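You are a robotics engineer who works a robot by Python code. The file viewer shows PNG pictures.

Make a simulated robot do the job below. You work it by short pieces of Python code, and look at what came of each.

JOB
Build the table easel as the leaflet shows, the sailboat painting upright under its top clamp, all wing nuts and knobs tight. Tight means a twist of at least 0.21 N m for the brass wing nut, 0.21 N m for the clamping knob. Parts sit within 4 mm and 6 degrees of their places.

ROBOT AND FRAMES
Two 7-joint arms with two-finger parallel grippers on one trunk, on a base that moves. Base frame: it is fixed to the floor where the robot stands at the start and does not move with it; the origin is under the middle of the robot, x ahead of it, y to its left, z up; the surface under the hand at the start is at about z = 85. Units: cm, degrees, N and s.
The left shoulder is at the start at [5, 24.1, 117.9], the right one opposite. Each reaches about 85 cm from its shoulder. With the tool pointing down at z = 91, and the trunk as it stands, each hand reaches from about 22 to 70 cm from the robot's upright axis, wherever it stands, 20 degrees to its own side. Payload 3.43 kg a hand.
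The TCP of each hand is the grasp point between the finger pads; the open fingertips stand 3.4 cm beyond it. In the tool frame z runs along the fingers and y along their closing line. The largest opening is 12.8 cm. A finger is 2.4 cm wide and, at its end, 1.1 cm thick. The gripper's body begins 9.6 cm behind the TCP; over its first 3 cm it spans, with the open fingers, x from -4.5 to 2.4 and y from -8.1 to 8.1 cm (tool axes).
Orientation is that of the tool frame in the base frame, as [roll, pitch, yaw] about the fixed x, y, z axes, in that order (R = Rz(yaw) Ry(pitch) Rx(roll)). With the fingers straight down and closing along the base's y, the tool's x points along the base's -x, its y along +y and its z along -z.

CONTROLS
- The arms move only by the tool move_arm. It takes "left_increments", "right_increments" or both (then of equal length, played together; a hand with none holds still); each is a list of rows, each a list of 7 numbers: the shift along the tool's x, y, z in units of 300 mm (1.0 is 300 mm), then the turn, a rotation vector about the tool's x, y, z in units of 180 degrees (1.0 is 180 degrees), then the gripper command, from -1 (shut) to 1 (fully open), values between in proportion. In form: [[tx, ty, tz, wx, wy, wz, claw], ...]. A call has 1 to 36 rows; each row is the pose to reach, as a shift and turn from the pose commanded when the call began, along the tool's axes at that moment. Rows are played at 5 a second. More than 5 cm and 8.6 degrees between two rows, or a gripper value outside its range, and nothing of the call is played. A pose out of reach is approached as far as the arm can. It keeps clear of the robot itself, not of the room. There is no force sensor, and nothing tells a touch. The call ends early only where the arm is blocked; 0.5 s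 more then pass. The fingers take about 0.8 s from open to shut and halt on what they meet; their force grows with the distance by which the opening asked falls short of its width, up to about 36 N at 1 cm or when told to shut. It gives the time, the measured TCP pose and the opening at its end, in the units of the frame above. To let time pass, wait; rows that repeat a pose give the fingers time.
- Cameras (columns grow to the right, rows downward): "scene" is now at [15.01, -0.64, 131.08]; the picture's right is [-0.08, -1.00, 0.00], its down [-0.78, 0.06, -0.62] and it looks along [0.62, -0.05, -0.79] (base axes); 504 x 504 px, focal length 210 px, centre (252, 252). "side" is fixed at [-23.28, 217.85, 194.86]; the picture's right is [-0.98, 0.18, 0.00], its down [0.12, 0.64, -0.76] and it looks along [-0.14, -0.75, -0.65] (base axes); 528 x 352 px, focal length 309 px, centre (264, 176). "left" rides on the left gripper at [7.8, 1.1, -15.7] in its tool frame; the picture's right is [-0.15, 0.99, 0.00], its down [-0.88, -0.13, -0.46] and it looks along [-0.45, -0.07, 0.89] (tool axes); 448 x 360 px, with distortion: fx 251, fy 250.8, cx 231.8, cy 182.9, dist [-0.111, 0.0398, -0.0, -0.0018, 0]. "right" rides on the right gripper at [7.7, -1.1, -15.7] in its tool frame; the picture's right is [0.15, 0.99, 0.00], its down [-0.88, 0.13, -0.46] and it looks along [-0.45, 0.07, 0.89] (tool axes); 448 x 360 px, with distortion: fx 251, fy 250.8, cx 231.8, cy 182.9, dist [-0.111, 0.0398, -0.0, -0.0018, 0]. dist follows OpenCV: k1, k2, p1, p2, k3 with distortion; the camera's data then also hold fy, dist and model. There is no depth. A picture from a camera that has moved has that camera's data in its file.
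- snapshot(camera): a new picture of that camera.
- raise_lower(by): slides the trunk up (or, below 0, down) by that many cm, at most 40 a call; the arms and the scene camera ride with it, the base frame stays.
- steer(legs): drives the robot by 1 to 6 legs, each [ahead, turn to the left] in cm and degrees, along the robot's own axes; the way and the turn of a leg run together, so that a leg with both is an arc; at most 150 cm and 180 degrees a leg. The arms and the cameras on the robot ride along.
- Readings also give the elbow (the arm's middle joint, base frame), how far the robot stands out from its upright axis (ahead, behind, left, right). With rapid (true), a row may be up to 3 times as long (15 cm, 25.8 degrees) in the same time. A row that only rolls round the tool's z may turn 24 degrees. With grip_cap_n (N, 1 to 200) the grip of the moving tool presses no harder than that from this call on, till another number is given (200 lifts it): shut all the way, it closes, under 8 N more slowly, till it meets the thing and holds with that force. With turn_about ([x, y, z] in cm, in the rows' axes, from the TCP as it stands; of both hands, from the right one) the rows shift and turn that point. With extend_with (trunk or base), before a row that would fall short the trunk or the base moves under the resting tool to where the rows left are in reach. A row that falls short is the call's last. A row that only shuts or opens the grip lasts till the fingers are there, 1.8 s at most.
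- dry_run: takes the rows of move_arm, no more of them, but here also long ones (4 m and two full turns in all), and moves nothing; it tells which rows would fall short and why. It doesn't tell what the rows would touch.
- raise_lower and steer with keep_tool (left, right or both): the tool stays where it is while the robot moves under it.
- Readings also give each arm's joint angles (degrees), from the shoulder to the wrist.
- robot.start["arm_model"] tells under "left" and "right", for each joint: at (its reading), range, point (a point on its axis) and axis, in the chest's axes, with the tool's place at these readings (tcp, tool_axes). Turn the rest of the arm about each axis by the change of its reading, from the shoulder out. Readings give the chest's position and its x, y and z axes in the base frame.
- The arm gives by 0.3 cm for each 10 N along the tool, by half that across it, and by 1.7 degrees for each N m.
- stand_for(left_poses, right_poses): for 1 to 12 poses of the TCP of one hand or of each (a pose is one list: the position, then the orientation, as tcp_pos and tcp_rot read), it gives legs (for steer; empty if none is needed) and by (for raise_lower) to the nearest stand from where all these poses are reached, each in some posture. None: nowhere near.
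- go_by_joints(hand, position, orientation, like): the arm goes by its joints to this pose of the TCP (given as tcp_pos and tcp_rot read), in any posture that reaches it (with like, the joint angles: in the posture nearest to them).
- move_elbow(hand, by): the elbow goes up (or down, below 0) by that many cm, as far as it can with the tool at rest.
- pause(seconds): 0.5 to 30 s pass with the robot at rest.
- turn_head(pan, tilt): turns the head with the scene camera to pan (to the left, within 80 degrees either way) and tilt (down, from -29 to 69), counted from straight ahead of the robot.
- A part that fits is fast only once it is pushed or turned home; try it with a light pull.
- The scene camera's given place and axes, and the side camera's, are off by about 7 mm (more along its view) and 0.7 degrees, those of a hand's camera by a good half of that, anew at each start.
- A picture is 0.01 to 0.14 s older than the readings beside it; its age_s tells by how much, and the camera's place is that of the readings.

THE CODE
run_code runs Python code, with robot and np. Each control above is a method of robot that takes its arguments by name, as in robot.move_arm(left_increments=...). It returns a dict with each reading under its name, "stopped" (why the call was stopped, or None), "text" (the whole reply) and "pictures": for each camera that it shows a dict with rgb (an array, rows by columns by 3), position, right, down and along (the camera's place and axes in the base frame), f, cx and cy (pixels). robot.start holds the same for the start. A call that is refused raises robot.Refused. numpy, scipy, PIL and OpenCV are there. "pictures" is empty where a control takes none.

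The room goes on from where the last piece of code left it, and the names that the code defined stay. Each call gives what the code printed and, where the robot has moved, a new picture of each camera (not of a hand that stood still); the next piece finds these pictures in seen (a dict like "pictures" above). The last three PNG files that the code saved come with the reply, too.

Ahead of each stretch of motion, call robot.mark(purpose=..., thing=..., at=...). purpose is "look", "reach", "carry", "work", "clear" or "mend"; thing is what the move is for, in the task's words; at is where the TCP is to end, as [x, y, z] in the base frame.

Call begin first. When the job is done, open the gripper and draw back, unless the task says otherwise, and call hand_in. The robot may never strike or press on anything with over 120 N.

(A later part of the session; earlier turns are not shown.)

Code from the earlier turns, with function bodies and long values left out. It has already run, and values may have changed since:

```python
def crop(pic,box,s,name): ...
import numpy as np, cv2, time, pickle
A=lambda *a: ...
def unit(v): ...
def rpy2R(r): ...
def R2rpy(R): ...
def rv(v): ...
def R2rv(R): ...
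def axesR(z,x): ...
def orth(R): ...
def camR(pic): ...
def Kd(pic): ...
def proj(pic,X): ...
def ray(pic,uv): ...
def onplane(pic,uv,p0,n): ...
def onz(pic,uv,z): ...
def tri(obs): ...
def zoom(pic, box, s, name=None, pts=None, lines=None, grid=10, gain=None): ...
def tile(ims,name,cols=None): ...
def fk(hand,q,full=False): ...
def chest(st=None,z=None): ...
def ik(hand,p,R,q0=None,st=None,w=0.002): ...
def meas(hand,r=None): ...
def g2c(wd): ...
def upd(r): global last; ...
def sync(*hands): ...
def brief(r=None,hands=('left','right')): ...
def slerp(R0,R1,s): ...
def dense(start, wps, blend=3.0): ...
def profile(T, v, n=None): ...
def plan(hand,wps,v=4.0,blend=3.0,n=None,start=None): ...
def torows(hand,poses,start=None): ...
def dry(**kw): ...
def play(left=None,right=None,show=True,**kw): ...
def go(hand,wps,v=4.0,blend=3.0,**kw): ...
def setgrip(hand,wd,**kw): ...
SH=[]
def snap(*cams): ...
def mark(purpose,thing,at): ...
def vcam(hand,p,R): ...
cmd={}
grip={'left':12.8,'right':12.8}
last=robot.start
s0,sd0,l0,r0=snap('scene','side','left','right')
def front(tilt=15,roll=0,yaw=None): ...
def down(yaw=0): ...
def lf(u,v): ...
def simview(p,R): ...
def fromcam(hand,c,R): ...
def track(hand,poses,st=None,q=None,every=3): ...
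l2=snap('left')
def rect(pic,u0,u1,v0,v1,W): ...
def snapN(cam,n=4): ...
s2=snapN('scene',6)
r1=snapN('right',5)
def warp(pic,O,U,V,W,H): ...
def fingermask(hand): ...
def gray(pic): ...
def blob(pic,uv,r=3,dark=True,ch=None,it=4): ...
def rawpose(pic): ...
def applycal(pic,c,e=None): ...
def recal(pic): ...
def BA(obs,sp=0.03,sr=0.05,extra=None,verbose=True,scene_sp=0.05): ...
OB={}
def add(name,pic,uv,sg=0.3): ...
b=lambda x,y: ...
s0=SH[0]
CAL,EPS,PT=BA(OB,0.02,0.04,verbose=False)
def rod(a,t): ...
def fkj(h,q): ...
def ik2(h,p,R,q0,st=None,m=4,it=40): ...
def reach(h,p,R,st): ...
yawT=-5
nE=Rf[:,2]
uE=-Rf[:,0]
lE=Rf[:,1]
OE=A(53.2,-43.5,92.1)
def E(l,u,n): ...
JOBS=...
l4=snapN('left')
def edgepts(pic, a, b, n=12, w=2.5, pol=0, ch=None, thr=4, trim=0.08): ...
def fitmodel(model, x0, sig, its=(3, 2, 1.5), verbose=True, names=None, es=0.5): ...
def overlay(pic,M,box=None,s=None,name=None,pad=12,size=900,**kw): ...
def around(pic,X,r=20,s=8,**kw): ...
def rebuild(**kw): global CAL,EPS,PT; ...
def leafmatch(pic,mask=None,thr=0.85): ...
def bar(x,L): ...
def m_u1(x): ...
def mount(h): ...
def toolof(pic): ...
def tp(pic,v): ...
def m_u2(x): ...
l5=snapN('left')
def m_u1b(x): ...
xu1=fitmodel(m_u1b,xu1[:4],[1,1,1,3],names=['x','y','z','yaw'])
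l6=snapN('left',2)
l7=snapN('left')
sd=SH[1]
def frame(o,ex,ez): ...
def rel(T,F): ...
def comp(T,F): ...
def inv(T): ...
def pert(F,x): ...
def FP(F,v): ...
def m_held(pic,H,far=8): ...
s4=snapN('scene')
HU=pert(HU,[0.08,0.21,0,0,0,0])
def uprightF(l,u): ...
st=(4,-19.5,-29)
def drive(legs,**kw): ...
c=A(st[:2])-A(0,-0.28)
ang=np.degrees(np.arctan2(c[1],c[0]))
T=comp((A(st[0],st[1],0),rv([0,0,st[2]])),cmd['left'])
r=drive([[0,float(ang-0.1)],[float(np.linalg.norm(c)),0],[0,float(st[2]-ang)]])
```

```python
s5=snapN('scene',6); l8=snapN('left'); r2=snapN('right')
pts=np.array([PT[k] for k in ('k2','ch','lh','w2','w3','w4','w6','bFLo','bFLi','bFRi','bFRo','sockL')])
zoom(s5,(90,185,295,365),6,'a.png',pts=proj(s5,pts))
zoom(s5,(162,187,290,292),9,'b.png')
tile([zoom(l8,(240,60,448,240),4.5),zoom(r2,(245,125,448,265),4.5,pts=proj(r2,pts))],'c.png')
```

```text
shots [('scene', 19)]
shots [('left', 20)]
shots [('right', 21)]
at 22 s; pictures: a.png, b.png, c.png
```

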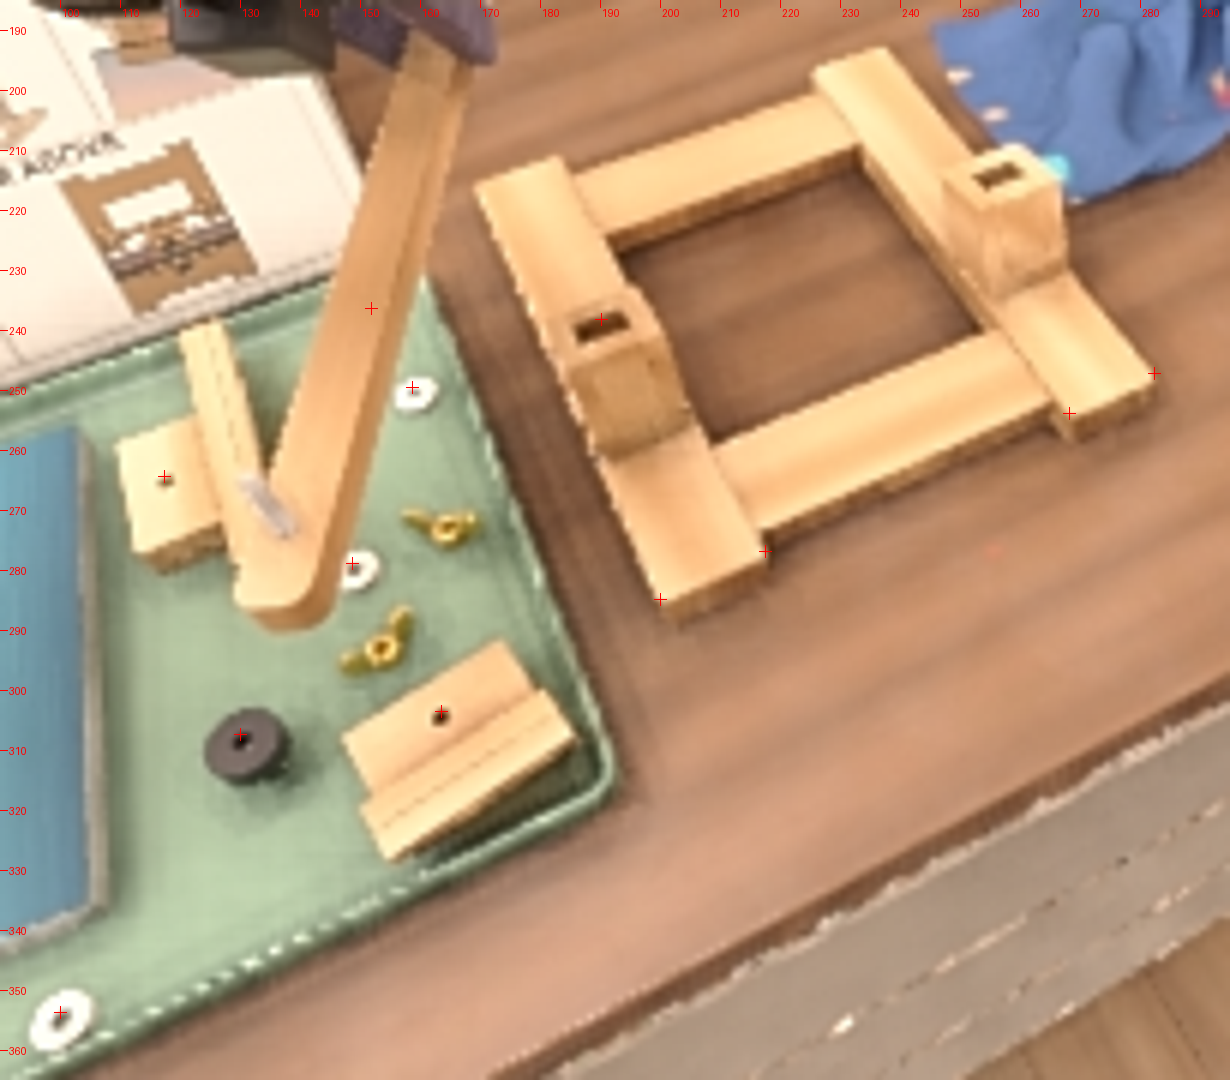

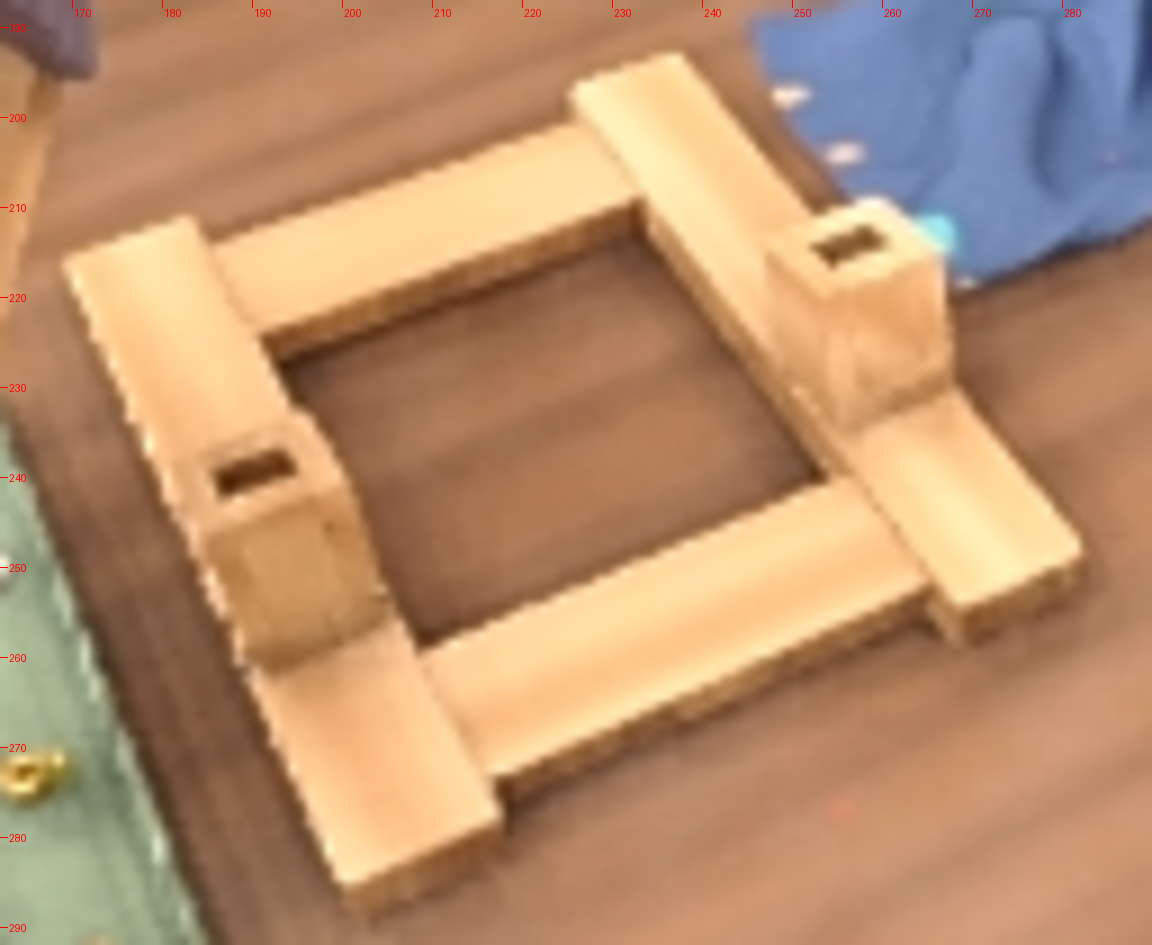

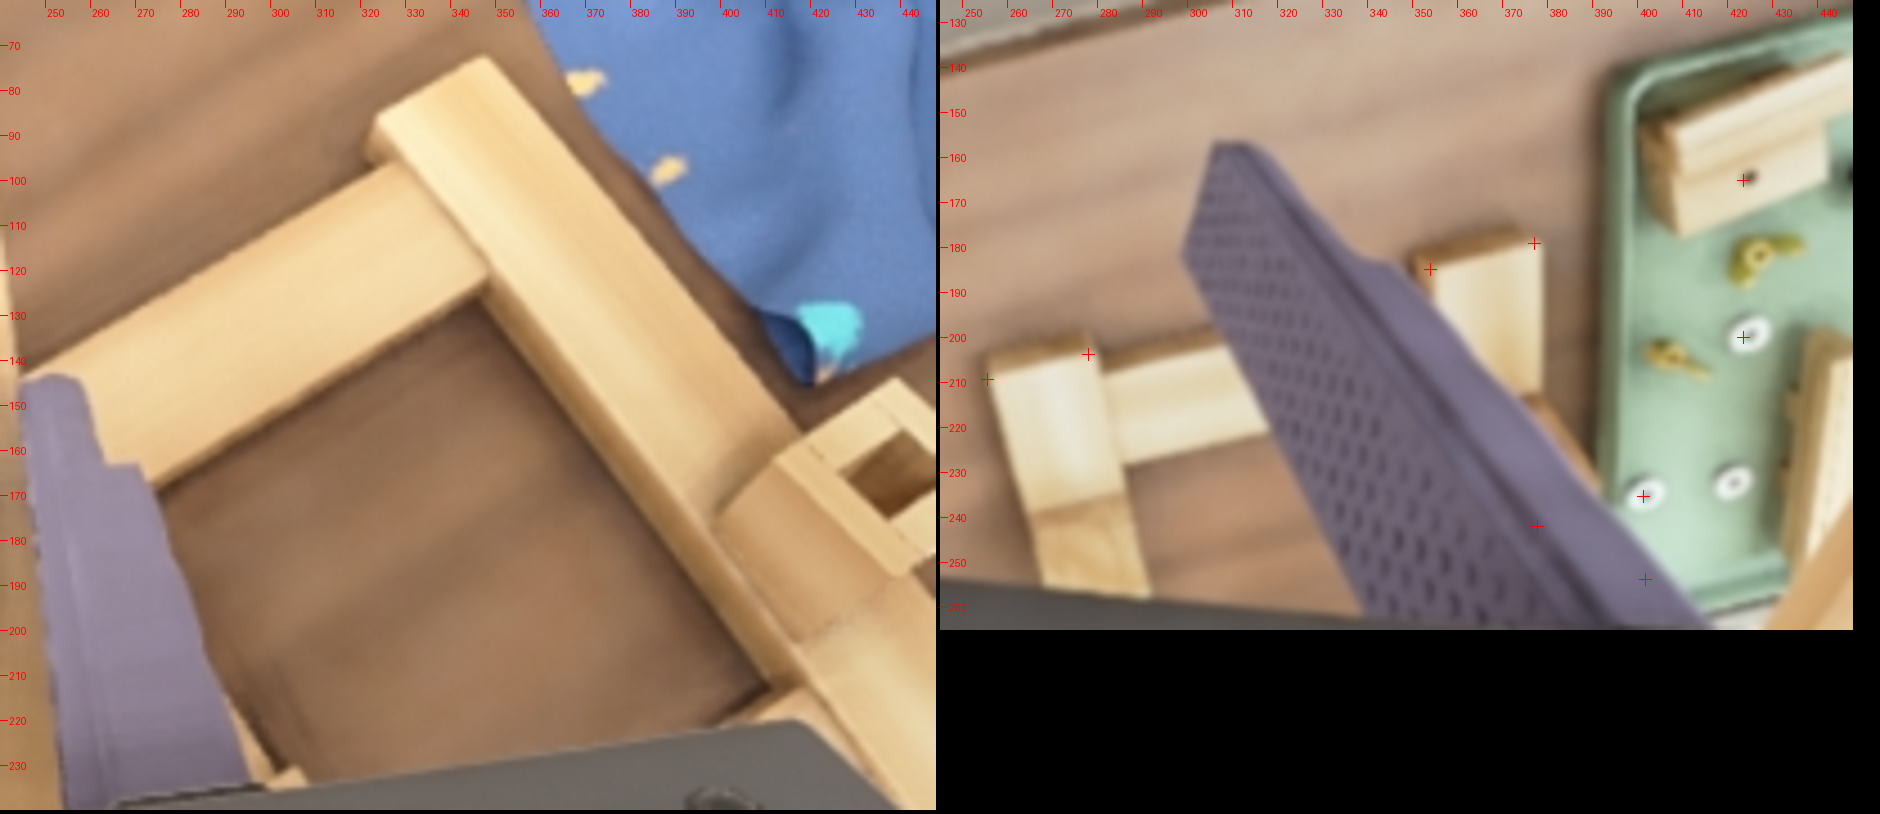

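```python
def autoadd(pic,names,r,off=(0,0),sg=0.3,dark=True,show=None):
    ims=[]
    for k in names:
        u=blob(pic,proj(pic,PT[k])+A(off),r,dark); add(k,pic,u,sg); ims.append(around(pic,u,r=9,s=8,grid=0))
    return ims
ims=autoadd(s5,['k2','ch','lh','w2','w3','w4'],2.2,(0.2,0.8))+autoadd(r2,['ch','w3','w4'],3,(1,-0.6))
for nm,lst in dict(nC=[(s5,(153.4,293)),(r2,(427,181.8)),(r1,(208.5,195.2)),(l0,(111,181.8))],nD=[(s5,(164.6,272.9)),(r2,(407.5,204.3)),(r1,(185.5,210))],w5=[(r2,(421.5,232.3)),(s2,(308.5,218))]).items():
    for pic,uv in lst:
        u=blob(pic,uv,1.8); add(nm,pic,u,0.4); ims.append(around(pic,u,r=9,s=8,grid=0))
ims+=autoadd(l5,['mastH2','xBH2','xAH2'],6,sg=0.2)+autoadd(l7,['mastH2','xBH2','xAH2','k1'],4.5,sg=0.2)+autoadd(l5,['nA','nB'],3.5)+autoadd(l7,['nA','nB'],2.5)
tile(ims,'a.png',10)
print(leafmatch(l7),leafmatch(l8),leafmatch(s5,thr=0.85))
add('bFLo',s5,(200,285.6),.5); add('bFLi',s5,(217.8,277.6),.5); add('bFRi',s5,(268,254.4),.5); add('bFRo',s5,(282.6,248),.5); add('sockL',s5,(190.3,239.3),.3)
add('bFLo',r2,(378.8,178.3),.6); add('bFRi',r2,(279,203.2),.6); add('bFRo',r2,(256,208.8),.6)
rebuild()
for n in ('w1','w2','w3','w4','w5','w6','nA','nB','nC','nD','k1','k2','ch','lh','mastH1','mastH2','xBH1','xBH2','xAH2','sockL','bFLo','bFRo'): print(n,PT[n])
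```

```text
3 1 13
left [ 0.1   0.29 -0.25  0.21 -0.64  0.12] +- [0.05 0.05 0.05 0.07 0.07 0.05]
right [ 0.58  0.22  0.65 -0.27  0.15 -0.09] +- [0.13 0.17 0.09 0.2  0.13 0.07]
scene [-0.22 -0.07 -0.65 -0.32 -0.41  0.31] +- [0.08 0.12 0.07 0.1  0.07 0.05]
  0 scene 14 rms 0.12 worst w2 0.3 eps [0.01 0.   0.   0.   0.01 0.  ]
  2 left 27 rms 0.14 worst sockL 0.4 eps [ 0.01 -0.    0.    0.01  0.05  0.01]
  4 left 34 rms 0.16 worst lf33 0.7 eps [-0.01  0.01  0.01 -0.03 -0.02 -0.02]
  6 left 26 rms 0.07 worst lf26 0.2 eps [ 0.05  0.    0.01 -0.01  0.04  0.05]
  10 left 16 rms 0.1 worst lf33 0.2 eps [ 0.01 -0.01 -0.02  0.03  0.05 -0.02]
  11 scene 44 rms 0.3 worst w4 1.4 eps [ 0.01  0.01 -0.   -0.    0.   -0.01]
  12 right 15 rms 0.28 worst bFRib 0.5 eps [0.01 0.   0.   0.   0.01 0.  ]
  13 left 5 rms 0.21 worst nB 0.4 eps [-0.    0.02 -0.01 -0.03 -0.01  0.01]
  14 scene 43 rms 0.23 worst lf33 1.3 eps [ 0.01  0.01 -0.   -0.01  0.01 -0.01]
  15 left 5 rms 0.08 worst nB 0.1 eps [ 0.    0.01  0.01 -0.02  0.01 -0.01]
  17 left 9 rms 0.15 worst lf28 0.2 eps [-0.03 -0.02  0.    0.07 -0.08 -0.02]
  19 scene 26 rms 0.24 worst w4 0.6 eps [-0.04 -0.02  0.    0.01 -0.02  0.01]
  20 left 1 rms 0.61 worst lf33 0.6 eps [-0.02 -0.   -0.01  0.01 -0.07  0.  ]
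  21 right 9 rms 0.73 worst w4 2.1 eps [-0.   -0.    0.   -0.01 -0.01 -0.  ]
w1 [44.61 11.76 86.1 ]
w2 [41.58 -6.95 86.14]
w3 [ 53.11 -20.51  86.2 ]
w4 [ 61.53 -25.97  85.25]
w5 [ 61.88 -21.39  86.27]
w6 [ 66.89 -25.98  86.07]
nA [61.5  11.01 86.49]
nB [66.74 10.55 86.4 ]
nC [ 48.6  -20.32  86.65]
nD [ 52.48 -24.48  86.7 ]
k1 [56.08 11.84 87.89]
k2 [ 46.84 -15.1   87.95]
ch [ 43.73 -21.37  87.64]
lh [ 60.86 -15.56  87.52]
mastH1 [50.47 47.74 86.58]
mastH2 [75.23 43.65 86.39]
xBH1 [50.49 40.39 86.79]
xBH2 [69.51 38.72 86.64]
xAH2 [75.02 26.12 86.73]
sockL [ 53.77 -33.64  92.3 ]
bFLo [ 43.41 -30.15  87.48]
bFRo [ 41.03 -53.58  87.47]
at 22 s; pictures: a.png
```

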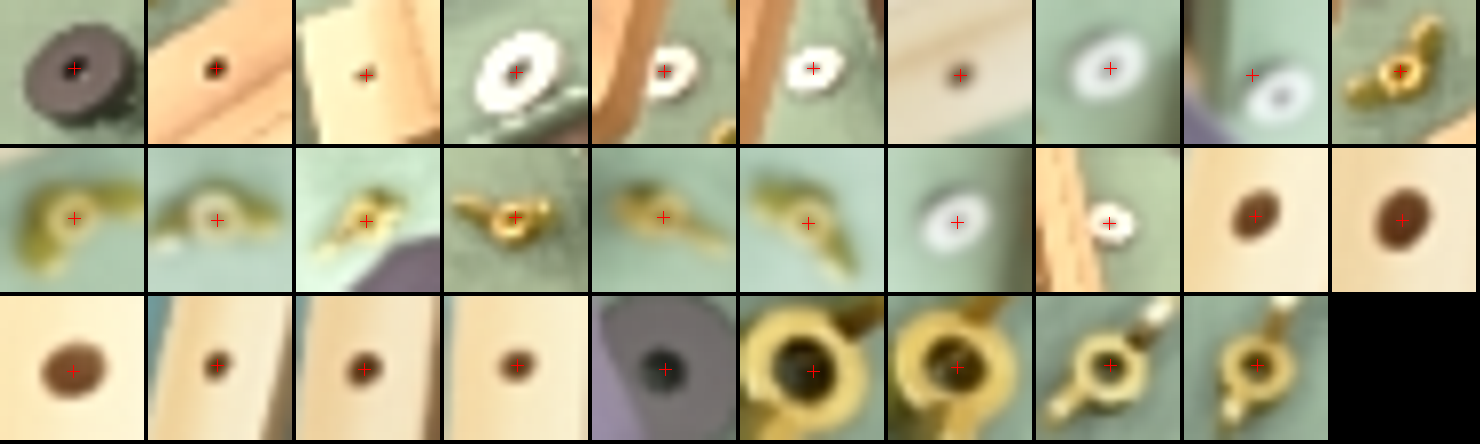

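```python
add('w4',r2,blob(r2,(402,235),2)); add('nA',l5,blob(l5,proj(l5,PT['nA']),5)); add('nB',l5,blob(l5,proj(l5,PT['nB']),5))
OB['lf33']=[o for o in OB['lf33'] if SH[o[0]]['cam']=='left' and o[0] in(10,17,20)]
for k in('nC','nD'): OB[k]=[(o[0],o[1],0.6) for o in OB[k]]
tile([zoom(r1,(115,120,165,175),9,grid=5),zoom(r2,(285,145,335,200),9,grid=5),zoom(l7,(195,135,265,190),9,grid=5)],'a.png')
# inner corners of the fingertips, as (camera, opening, side, pixel of +x corner, pixel of -x corner)
FT=[('left',l2,-1,(152.9,158.4),(160.2,181.9)),('left',l2,1,(311.1,135.5),(311.3,161.5)),('left',l4,-1,(175.4,154.8),(182.3,179.6)),('left',l4,1,(287.6,138.7),(287.9,165.0))]
def extra(X,cal):
    res=[]
    def same(names,s):
        z=np.array([X[n][2] for n in names if n in X]); res.append((z-z.mean())/s)
    same(['w1','w2','w3','w4','w5','w6'],0.04); same(['nA','nB'],0.04); same(['k1','k2'],0.04); same(['mastH1','mastH2'],0.03); same(['xBH1','xBH2','xAH2'],0.03)
    for h in('left','right'):
        d=[]
        for hh,pic,sy,a,b in FT:
            if hh!=h: continue
            pc=applycal(pic,cal[h]); w=pic['read'][h+'_gripper_width']/2+0.1
            d.append((proj(pc,tp(pic,[[1.1,sy*w,3.35],[-1.1,sy*w,3.35]]))-A([a,b])).mean(0))
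        if d: res.append(np.mean(d,0)/0.6)
    return np.concatenate(res)
rebuild(extra=extra)
for n in ('w1','w2','w3','w4','w5','w6','nA','nB','nC','nD','k1','k2','ch','lh','mastH1','mastH2','xBH1','xBH2','xAH2','sockL','bFLo','bFRo'): print(n,PT[n])
print(extra(PT,CAL))
```

```text
left [ 0.12  0.3  -0.26  0.2  -0.65  0.14] +- [0.05 0.05 0.05 0.07 0.06 0.05]
right [ 0.67  0.35  0.67 -0.1   0.04 -0.1 ] +- [0.13 0.16 0.09 0.2  0.12 0.07]
scene [-0.2  -0.04 -0.62 -0.28 -0.43  0.31] +- [0.08 0.11 0.07 0.09 0.07 0.05]
  0 scene 14 rms 0.12 worst w2 0.3 eps [ 0.01  0.    0.   -0.    0.01  0.  ]
  2 left 27 rms 0.14 worst sockL 0.4 eps [ 0.01 -0.    0.01  0.01  0.05  0.01]
  4 left 33 rms 0.09 worst lf19 0.2 eps [-0.01  0.01  0.01 -0.05 -0.03 -0.03]
  6 left 26 rms 0.07 worst lf26 0.2 eps [ 0.04  0.    0.01 -0.01  0.03  0.04]
  10 left 16 rms 0.1 worst lf33 0.2 eps [ 0.   -0.01 -0.02  0.03  0.03 -0.02]
  11 scene 43 rms 0.2 worst bFRib 0.6 eps [ 0.01  0.01 -0.01 -0.01  0.   -0.01]
  12 right 15 rms 0.26 worst bFRib 0.5 eps [ 0.01  0.   -0.   -0.01  0.02  0.  ]
  13 left 5 rms 0.19 worst nB 0.4 eps [-0.    0.02 -0.01 -0.03 -0.01  0.01]
  14 scene 42 rms 0.13 worst lf10 0.4 eps [ 0.01  0.01  0.   -0.    0.01 -0.  ]
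  15 left 5 rms 0.05 worst xAH2 0.1 eps [ 0.    0.01  0.01 -0.02  0.01 -0.01]
  17 left 9 rms 0.16 worst lf28 0.2 eps [-0.03 -0.03  0.01  0.07 -0.08 -0.02]
  19 scene 25 rms 0.18 worst nD 0.5 eps [-0.04 -0.02 -0.    0.01 -0.02  0.01]
  20 left 1 rms 0.39 worst lf33 0.4 eps [-0.01 -0.01 -0.01  0.02 -0.04  0.01]
  21 right 9 rms 0.16 worst nC 0.3 eps [-0.   -0.    0.    0.01 -0.02 -0.  ]
w1 [44.61 11.75 86.11]
w2 [41.59 -6.95 86.11]
w3 [ 53.16 -20.52  86.11]
w4 [ 60.86 -25.85  86.12]
w5 [ 61.93 -21.42  86.12]
w6 [ 66.85 -25.96  86.11]
nA [61.52 11.01 86.42]
nB [66.73 10.54 86.42]
nC [ 48.62 -20.34  86.58]
nD [ 52.55 -24.49  86.57]
k1 [56.07 11.84 87.92]
k2 [ 46.86 -15.1   87.92]
ch [ 43.75 -21.38  87.59]
lh [ 60.84 -15.56  87.54]
mastH1 [50.59 47.9  86.42]
mastH2 [75.22 43.63 86.41]
xBH1 [50.57 40.47 86.68]
xBH2 [69.49 38.7  86.68]
xAH2 [75.06 26.13 86.68]
sockL [ 53.77 -33.63  92.3 ]
bFLo [ 43.43 -30.16  87.44]
bFRo [ 41.04 -53.61  87.46]
[-0.19  0.01 -0.09  0.22  0.05  0.    0.05 -0.05 -0.09  0.09  0.04 -0.04  0.01 -0.08  0.07  1.8   0.83]
at 22 s; pictures: a.png
```

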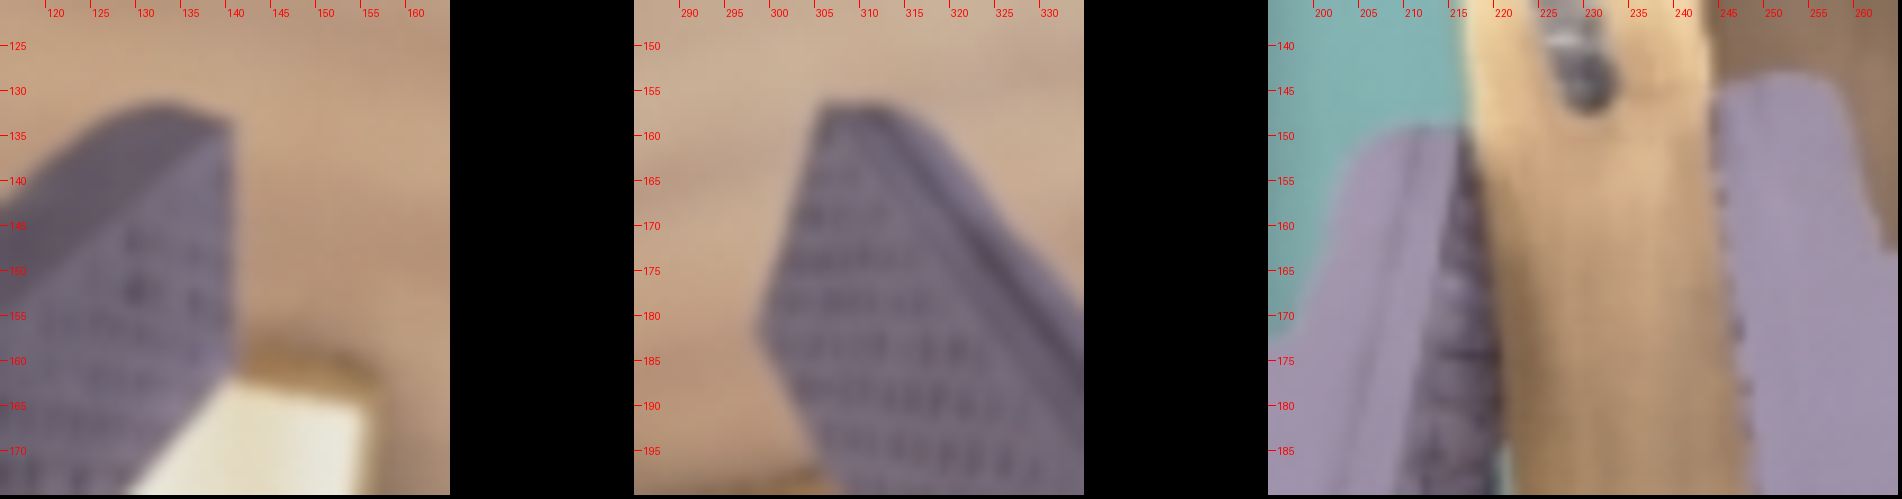

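```python
FT+=[('right',r1,-1,(141.0,133.2),(141.0,161)),('right',r1,1,(305.6,156.3),(298.2,181.5))]
rebuild(extra=extra,verbose=False); print(CAL, extra(PT,CAL)[-4:])
BN=['x','y','zs','yaw','tilt','half','iw','it','ow','ot','zf','fw','front','back']
def baseF(x):
    Rb=rv([0,0,x[3]]); Rt=Rb@rv([0,x[4],0])
    return (A(x[0],x[1],x[10]),Rb),(A(x[0],x[1],x[2]),Rt)   # feet frame (top of the feet), socket frame (x into, y left, z up)
def base_edges(x):
    B,S_=baseF(x); h,iw,it,ow,ot,zf,fw,fr,bk=x[5:]; e={}
    for nm,sg in(('L',1),('R',-1)):
        y=sg*h
        for k,(w,t) in dict(i=(iw/2,it/2),o=(ow/2,ot/2)).items():
            e[nm+k+'f']=FP(S_,[(-t,y-w,0),(-t,y+w,0)]); e[nm+k+'b']=FP(S_,[(t,y-w,0),(t,y+w,0)])
            e[nm+k+'l']=FP(S_,[(-t,y+w,0),(t,y+w,0)]); e[nm+k+'r']=FP(S_,[(-t,y-w,0),(t,y-w,0)])
        for k,(a,b) in dict(fl=(-1,1),fr=(-1,-1),bl=(1,1),br=(1,-1)).items():
            e[nm+'v'+k]=FP(S_,[(a*ot/2,y+b*ow/2,0),(a*ot/2,y+b*ow/2,-4.4)])
        e[nm+'Ff']=FP(B,[(-fr,y-fw/2,0),(-fr,y+fw/2,0)]); e[nm+'Fb']=FP(B,[(bk,y-fw/2,0),(bk,y+fw/2,0)])
        for k,s in(('l',1),('r',-1)):
            e[nm+'F'+k+'1']=FP(B,[(-fr,y+s*fw/2,0),(-3.5,y+s*fw/2,0)]); e[nm+'F'+k+'2']=FP(B,[(8,y+s*fw/2,0),(bk,y+s*fw/2,0)])
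    return e
VB=[(s5,'Lif Lib Lil Lir Rif Rib Ril Rir Lof LFf RFf LFb RFb RFr1 RFr2 LFl2 Rvfr Rob'),(l8,'Rib Ril Rif Rob Rol RFb RFr2 RFl2 Rvbl'),
    (r1,'Lif Lib Lil Lir Lor Lvfr RFf RFr1 LFl1'),(s2,'Lif Lib Lil Lir Lob Lor Lvfr LFf RFf RFb RFr2'),(l0,'Lif Lib Lil Lir Lor Lvfr LFf'),(r2,'RFf RFr1 LFf LFl1')]
def m_base(x,VB_=None):
    e=base_edges(x); M=[]
    for pic,ks in (VB_ or VB):
        for k in ks.split():
            L=np.linalg.norm(proj(pic,e[k][0])-proj(pic,e[k][1]))
            o=dict(n=int(np.clip(L/3,2,8)),trim=min(.35,max(.12,2/L)))
            M.append(('e',pic,e[k][0],e[k][1],o))
    return M
xb0=A(52.8,-43.1,92.3,-5.8,12,9.5,2.3,1.6,4.3,3.9,87.45,4.6,10.7,17.5)
tile([overlay(p_,m_base(xb0),size=600) for p_,k in VB],'b.png',3)
xb=fitmodel(m_base,xb0,[1,1,1,2,3,.5,.3,.3,.5,.5,.5,.5,1,1],names=BN,its=(3,2,1.5,1.5))
tile([overlay(p_,m_base(xb),size=600) for p_,k in VB],'a.png',3)
```

```text
{'left': array([ 0.12,  0.3 , -0.26,  0.21, -0.65,  0.15]), 'right': array([ 0.63,  0.17,  0.67, -0.28,  0.06, -0.1 ]), 'scene': array([-0.19, -0.01, -0.62, -0.26, -0.44,  0.32]), 'side': array([-0., -0.,  0., -0., -0., -0.])} [ 1.75  0.8  -0.29 -0.6 ]
fit x=52.76(0.02) y=-43.03(0.02) zs=92.30(0.03) yaw=-6.04(0.06) tilt=12.05(0.57) half=9.51(0.02) iw=2.25(0.06) it=1.60(0.04) ow=4.32(0.05) ot=4.04(0.04) zf=87.40(0.04) fw=4.63(0.04) front=10.62(0.03) back=17.40(0.04)
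  res 19e:0.1 19e:0.3 19e:-0.4 19e:0.1 19e:0.1 19e:0.4 19e:-0.1 19e:0.3 19e:0.2 19e:0.1 19e:0.2 19e:-0.0 19e:-0.1 19e:-0.0 19e:-0.0 19e:0.0 19e:0.0 19e:0.0 20e:-0.3 20e:0.3 20e:-0.1 20e:-0.0 20e:-0.1 20e:0.0 20e:0.3 20e:-0.3 20e:0.1 12e:-0.0 12e:0.3 12e:-0.5 12e:-0.1 12e:-0.2 12e:0.0 12e:0.0 12e:0.1 12e:0.7 11e:-0.0 11e:0.2 11e:-0.2 11e:0.0 11e:0.0 11e:-0.2 11e:-0.0 11e:-0.1 11e:-0.2 11e:0.0 11e:-0.2 2e:0.0 2e:0.1 2e:-0.5 2e:-0.2 2e:-0.4 2e:0.0 2e:-0.1 21e:0.0 21e:-0.0 21e:0.1 21e:0.2
at 22 s; pictures: b.png, a.png
```

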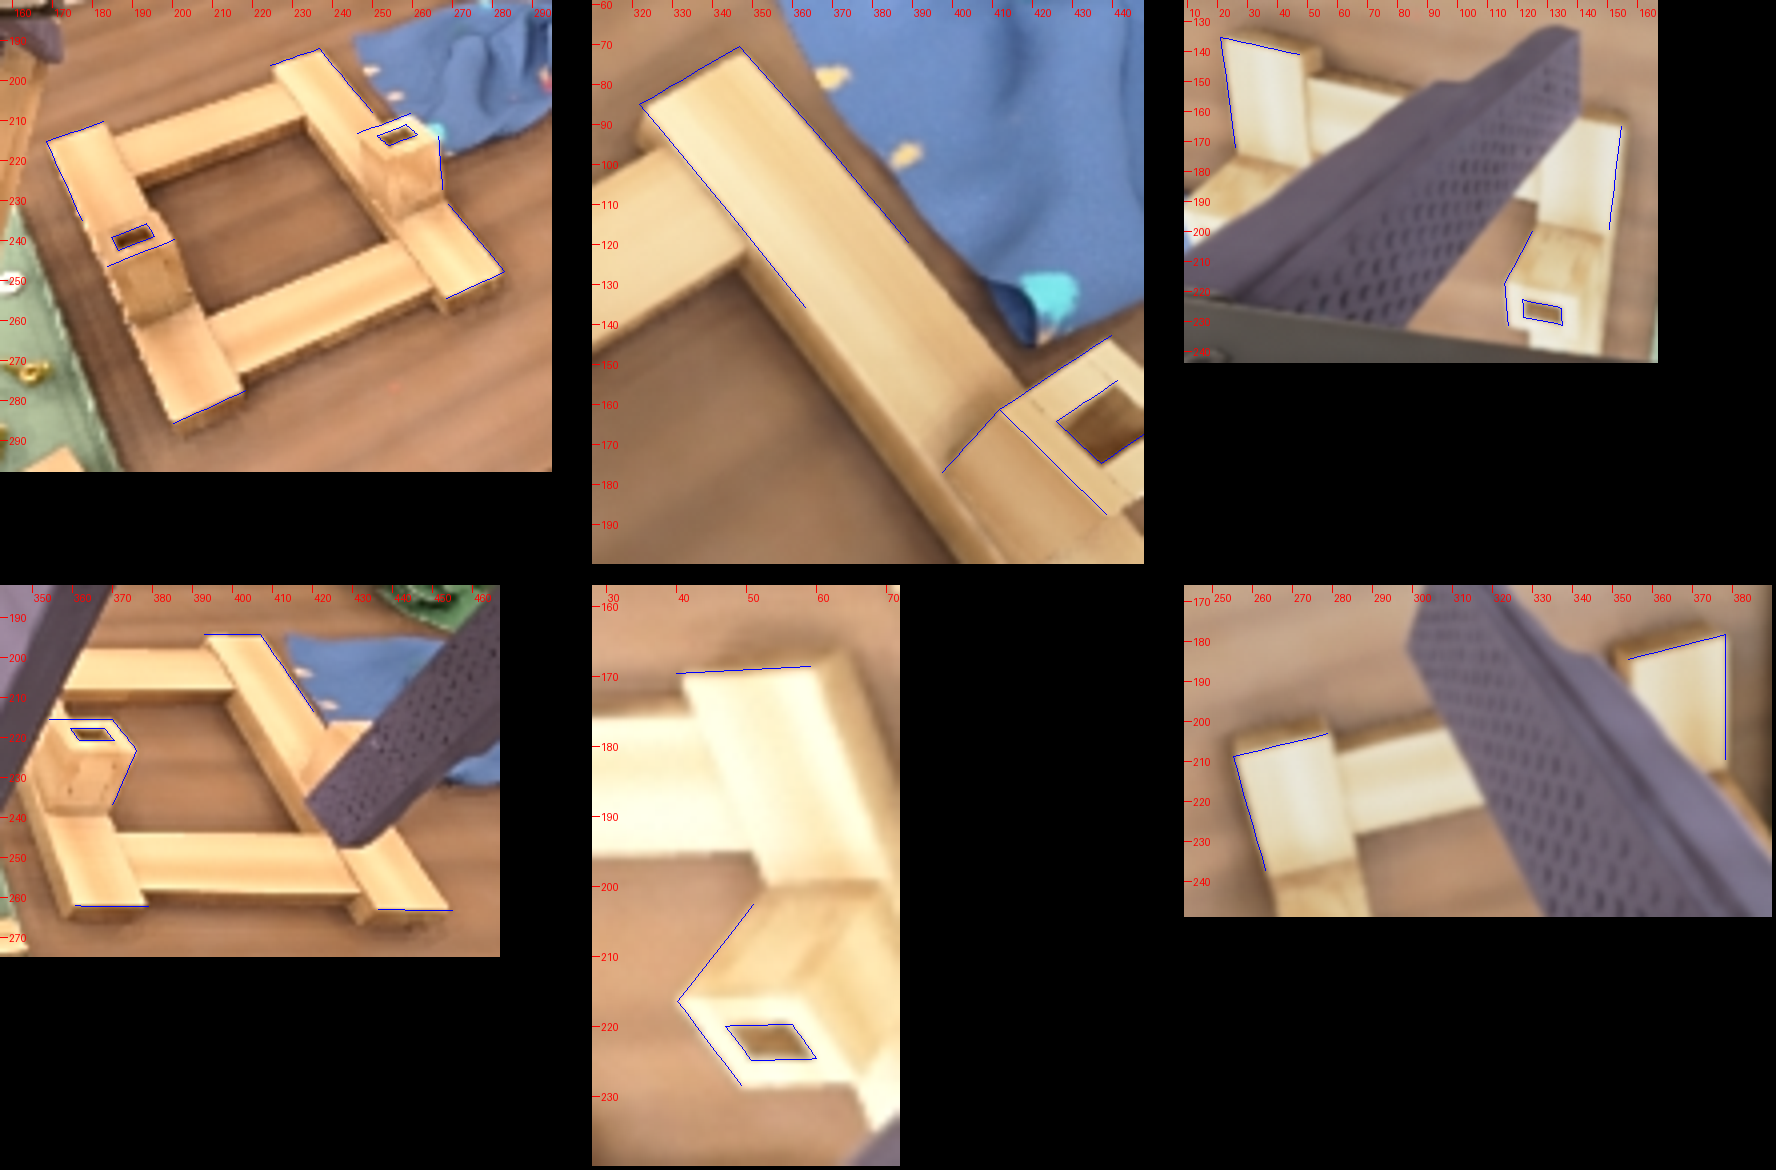

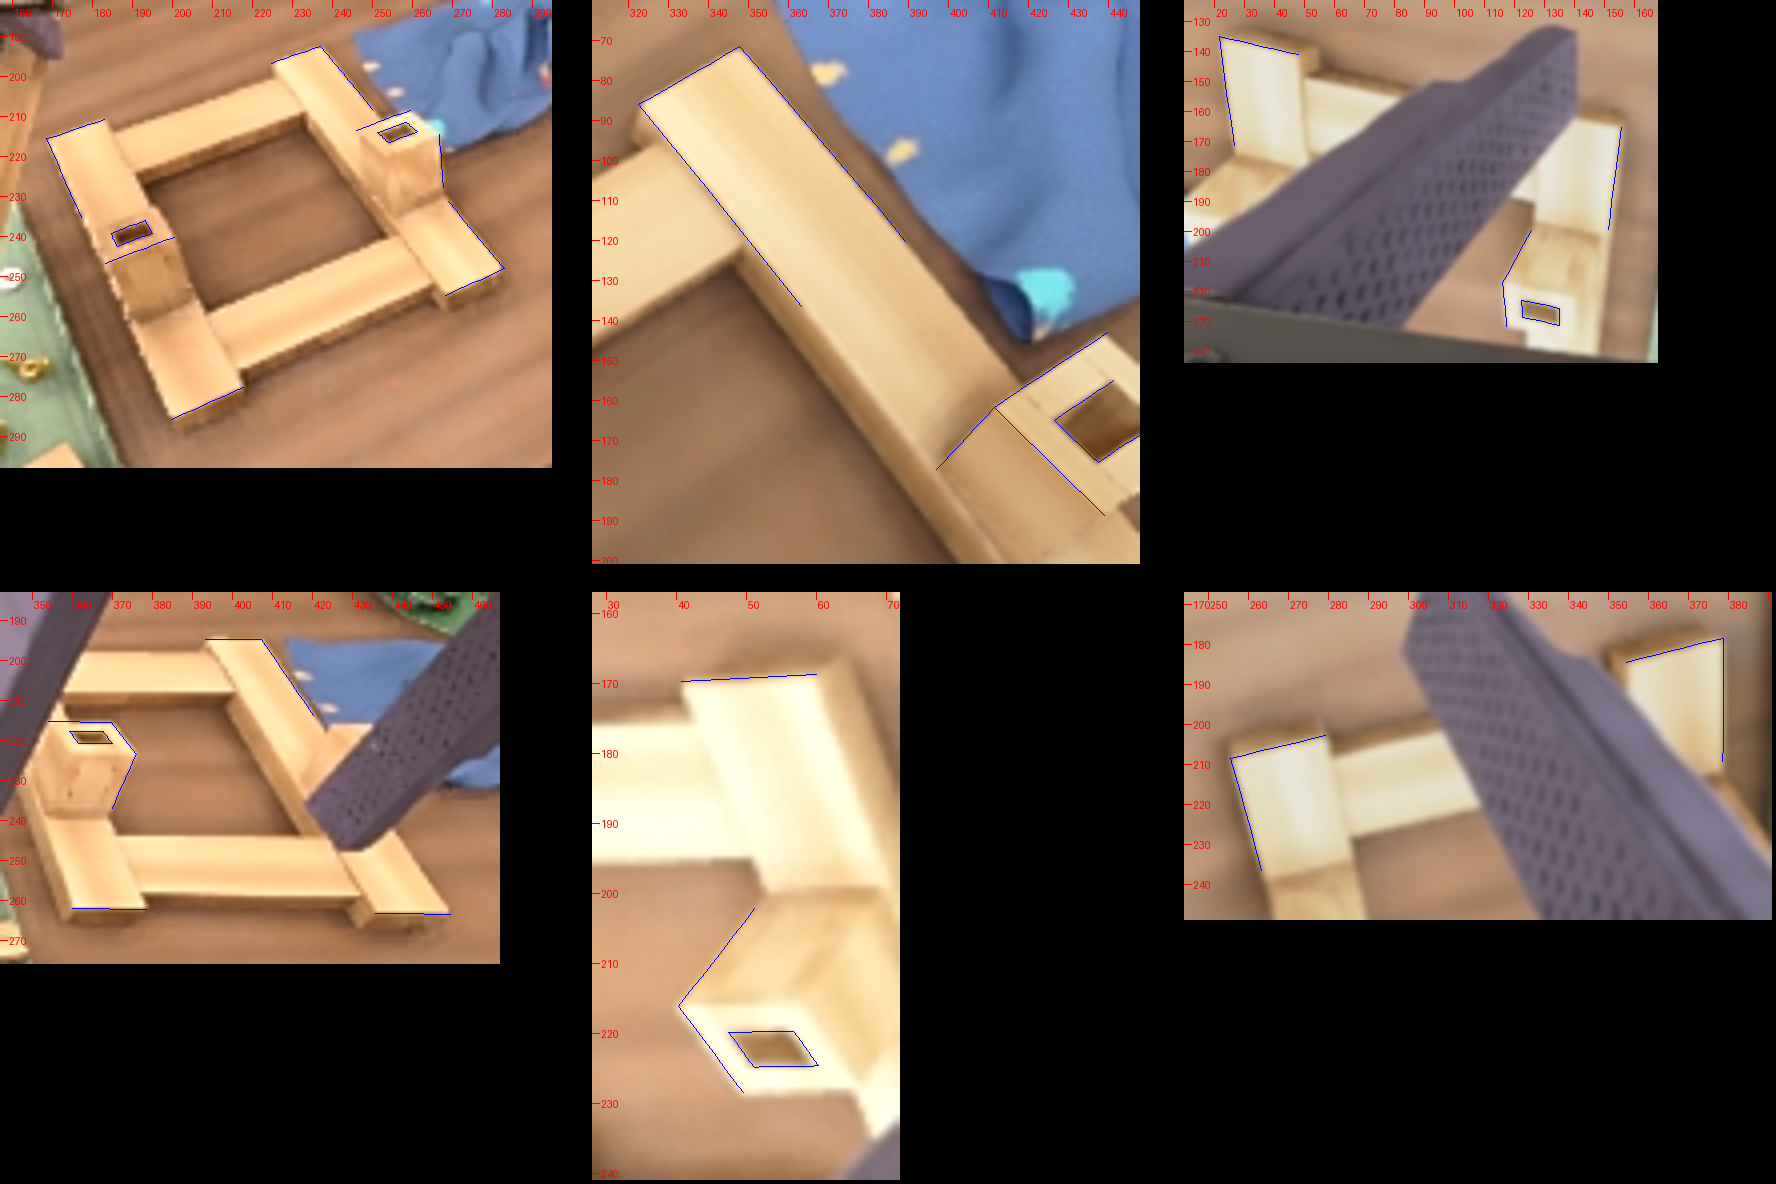

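```python
xu1=fitmodel(m_u1b,xu1[:4],[1,1,1,3],names=['x','y','z','yaw'])
HU=rel(toolof(l6),frame(xu1[:3],(1,0,0),(0,0,-1)))
for p_ in (l6,l8):
    x=fitmodel(lambda x:m_held(p_,pert(HU,x)),np.zeros(6),[.3,.3,.02,.1,.1,1]); print(pert(HU,x)[0])
HU=pert(HU,x)
def setE(x):
    global OE,nE,lE,uE,yawT,RE
    _,(OE,RE)=baseF(x); nE,lE,uE=RE[:,0],RE[:,1],RE[:,2]; yawT=x[3]
xb[4]=12; setE(xb)
src5=r'''
def segd(a,b,c,d):
    t=np.linspace(0,1,12)[:,None]; P=a+(b-a)*t; v=d-c; s=np.clip((P-c)@v/max(v@v,1e-9),0,1)[:,None]
    return np.linalg.norm(P-(c+v*s),axis=1).min()
def caps(h,p,R,q,w=12.8,st=None):
    c,Rc=chest(st); pt=fkj(h,q)[3]@Rc.T+c; T=(p,R); cy=1.1 if h=='left' else -1.1
    C=[('upper',pt[1],pt[3],5.5),('fore',pt[3],pt[5],4.8),('wrist',pt[5],FP(T,(0,0,-16)),4.8),('body',FP(T,(-1,-5,-13)),FP(T,(-1,5,-13)),4.0),('cam',FP(T,(8,cy-2,-17)),FP(T,(8,cy+2,-17)),2.6)]
    for s in(-1,1): C.append(('finger',FP(T,(0,s*(w/2+.7),2.4)),FP(T,(0,s*(w/2+1),-10)),1.4))
    return C
def clear(poses,held=None,obst=(),other=True,verbose=True,st=None):
    # poses: {hand: rows}; held: {hand: [(a,b,r) in the tool frame]}; obst: [(name,a,b,r)]
    n=max(len(v) for v in poses.values()); q={h:A(last[h+'_joint angles']) for h in cmd}; worst={}; ike={h:0 for h in cmd}; qs={h:[] for h in cmd}
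    def note(k,d,i):
        if k not in worst or d<worst[k][0]: worst[k]=(round(float(d),1),i)
    c,Rc=chest(st); body=[('trunk',c+Rc@A(0,-7,-30),c+Rc@A(0,7,-30),11),('trunk',c+Rc@A(0,-7,-15),c+Rc@A(0,7,-15),11),('chest',c+Rc@A(0,-7,0),c+Rc@A(0,7,0),11),('head',c+Rc@A(8,0,20),c+Rc@A(12,0,28),10)]
    for i in range(n):
        C={}
        for h in cmd:
            if h in poses:
                p,R,w=poses[h][min(i,len(poses[h])-1)]; q[h],e,_=ik2(h,p,R,q[h],st,m=2); ike[h]=max(ike[h],e); qs[h].append(q[h])
            else: p,R=cmd[h]; w=grip[h]
            C[h]=caps(h,p,R,q[h],max(w,1),st)+[('held',FP((p,R),a),FP((p,R),b),r) for a,b,r in (held or {}).get(h,[])]
            if h not in poses: continue
            for nm,a,b,r in C[h]:
                if nm=='held':
                    for n2,c2,d2,r2 in C[h][:3]: note((h,'held',n2),segd(a,b,c2,d2)-r-r2,i)
                note((h,nm,'wall'),min(a[1]+0.09*a[0],b[1]+0.09*b[0])+89.5-r,i)
                if max(a[0]+0.0,b[0])>28: note((h,nm,'table'),min(a[2],b[2])-r-85.3,i)
                for n2,c2,d2,r2 in list(obst)+(body if nm!='upper' else []): note((h,nm,n2),segd(a,b,A(c2),A(d2))-r-r2,i)
        for nm,a,b,r in C['left']:
            for n2,c2,d2,r2 in C['right']: note(('L'+nm,'R'+n2),segd(a,b,c2,d2)-r-r2,i)
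    if verbose:
        print('rows',n,'ik',{h:ike[h] for h in poses},'closest',sorted([(v,k) for k,v in worst.items()])[:6])
        for h in poses: print('  ',h,'q end',q[h].round(0),'min',np.min(qs[h],0).round(0),'max',np.max(qs[h],0).round(0))
    return worst
'''
open('lib5.py','w').write(src5); exec(src5)
def uprightF(l,u,n=0): return E(l,u,n-0.75),axesR(nE,-uE)
heldU={'left':[(FP(HU,(0,0,.75)),FP(HU,(-36,0,.75)),1.4)]}
T=comp(uprightF(-9.5,4.5),inv(HU)); print(T[0])
midR=front(51,90,-18)
psl=plan('left',[(A(59,-41,107.5),midR),(T[0],T[1])],v=4.5,blend=20)
Rr=front(20,90,38); pr=fromcam('right',(25.5,-72,108),Rr); print(pr)
psr=plan('right',[(A(29,-66,108),slerp(cmd['right'][1],Rr,0.5)),(pr,Rr)],v=4,blend=20)
clear({'left':psl,'right':psr},heldU); print(dry(left=psl)); print(dry(right=psr))
```

```text
fit x=76.91(0.06) y=22.05(0.01) z=87.11(0.07) yaw=-0.06(0.07)
  res 15e:-0.0 15e:0.0 15e:0.1 13e:0.0 13e:-0.0 13e:-0.1 0e:-0.1 0e:0.1 0e:0.1 2e:0.1 2e:-0.0
fit 0=0.05(0.03) 1=0.22(0.02) 2=-0.00(0.02) 3=0.00(0.10) 4=-0.00(0.10) 5=0.13(0.24)
  res 16e:0.0 16e:-0.0 16e:-0.0
[ 7.74 -0.03  9.24]
fit 0=0.09(0.03) 1=0.19(0.02) 2=-0.00(0.02) 3=0.00(0.10) 4=-0.00(0.10) 5=0.09(0.26)
  res 20e:0.1 20e:-0.1 20e:-0.0
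[ 7.77 -0.06  9.27]
[ 52.39 -52.49 108.94]
[ 42.16 -68.75 103.66]
rows 26 ik {'left': 0.02, 'right': 0.01} closest [((4.5, 11), ('right', 'fore', 'wall')), ((4.5, 11), ('right', 'wrist', 'wall')), ((8.4, 25), ('Lbody', 'Rfinger')), ((8.5, 12), ('Lheld', 'Rfinger')), ((8.9, 0), ('left', 'held', 'wrist')), ((9.5, 25), ('right', 'finger', 'table'))]
   left q end [104.  -9. -91.  63.  66. -96.  93.] min [ 104.   -9. -119.   63.   66.  -96.  -96.] max [119.  40. -91. 111.  69. -61.  93.]
   right q end [  57.   58.  -52.   79.  -46.   59. -160.] min [  57.   51.  -62.   79.  -70.   59. -160.] max [  98.   70.  -52.  122.  -46.  112. -101.]
every row is in reach
every row is in reach
at 22 s; pictures: scene, side
```

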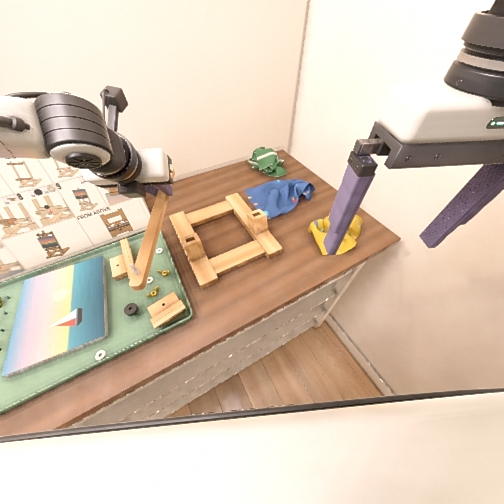

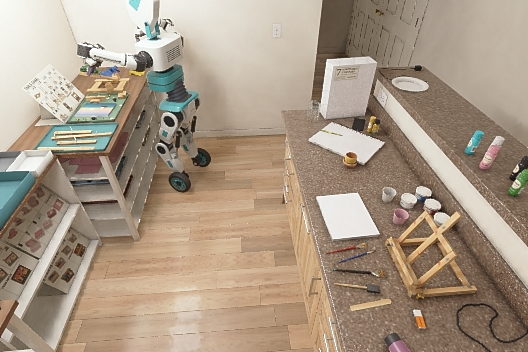

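```python
Rr=front(20,90,35); pr=fromcam('right',(24.5,-70,108),Rr); print(pr)
psr=plan('right',[(A(29,-62,108),slerp(cmd['right'][1],Rr,0.5)),(pr,Rr)],v=4,blend=20)
clear({'left':psl,'right':psr},heldU)
mark('carry','first upright',T[0])
play(left=psl,right=psr)
l9=snapN('left'); r3=snapN('right'); s6=snapN('scene')
def cerr(pic):
    h=pic['cam']; p,R=toolof(pic); return p-cmd[h][0],R2rv(cmd[h][1].T@R)
print(cerr(l9),cerr(r3))
def allbase(pic,x=None,keys=None):
    e=base_edges(xb if x is None else x); return [('e',pic,v[0],v[1]) for k,v in e.items() if (keys is None or k in keys)]
def barM(pic,F,L=8):
    c=lambda a,b:('e',pic,FP(F,a),FP(F,b))
    return [c((0,s*1.1,z),(-L,s*1.1,z)) for s in(-1,1) for z in(0,1.5)]+[c((0,-1.1,z),(0,1.1,z)) for z in(0,1.5)]+[c((0,s*1.1,0),(0,s*1.1,1.5)) for s in(-1,1)]
FU=comp(toolof(l9),HU)
overlay(l9,allbase(l9)+barM(l9,FU),box=(120,0,340,170),s=5,name='a.png')
overlay(r3,allbase(r3)+barM(r3,FU,30),box=(0,0,448,250),s=3,name='b.png')
```

```text
[ 41.31 -67.63 103.66]
rows 26 ik {'left': 0.02, 'right': 0.01} closest [((6.4, 11), ('right', 'fore', 'wall')), ((6.4, 11), ('right', 'wrist', 'wall')), ((7.8, 12), ('Lheld', 'Rfinger')), ((7.8, 25), ('Lbody', 'Rfinger')), ((8.9, 0), ('left', 'held', 'wrist')), ((9.5, 25), ('right', 'finger', 'table'))]
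   left q end [104.  -9. -91.  63.  66. -96.  93.] min [ 104.   -9. -119.   63.   66.  -96.  -96.] max [119.  40. -91. 111.  69. -61.  93.]
   right q end [  55.   63.  -52.   87.  -46.   52. -157.] min [  55.   50.  -62.   87.  -70.   52. -157.] max [  99.   72.  -52.  123.  -46.  112. -100.]
t 27.9 stopped None base [3.76, -19.24, -30.0] chest z 117.82
  left [ 52.44 -52.54 108.75] [-179.9, 38.2, 174.3] w 2.09 q [103.4, -8.8, -90.3, 62.4, 64.7, -96.7, 92.3] err(tool) [ 0.08 -0.05  0.19] [ 0.01 -0.26 -0.17]
  right [ 41.31 -67.48 103.8 ] [110.2, -0.1, 125.1] w 12.78 q [57.8, 63.3, -56.1, 87.1, -43.9, 51.2, -157.4] err(tool) [0.12 0.16 0.03] [0.2  0.13 0.06]
shots [('left', 22)]
shots [('right', 23)]
shots [('scene', 24)]
(array([ 0.2 , -0.06, -0.02]), array([ 0.01, -0.25,  0.03])) (array([-0.03,  0.11, -0.06]), array([ 0.21,  0.13, -0.13]))
at 28 s; pictures: scene, right, left, side, a.png, b.png
```

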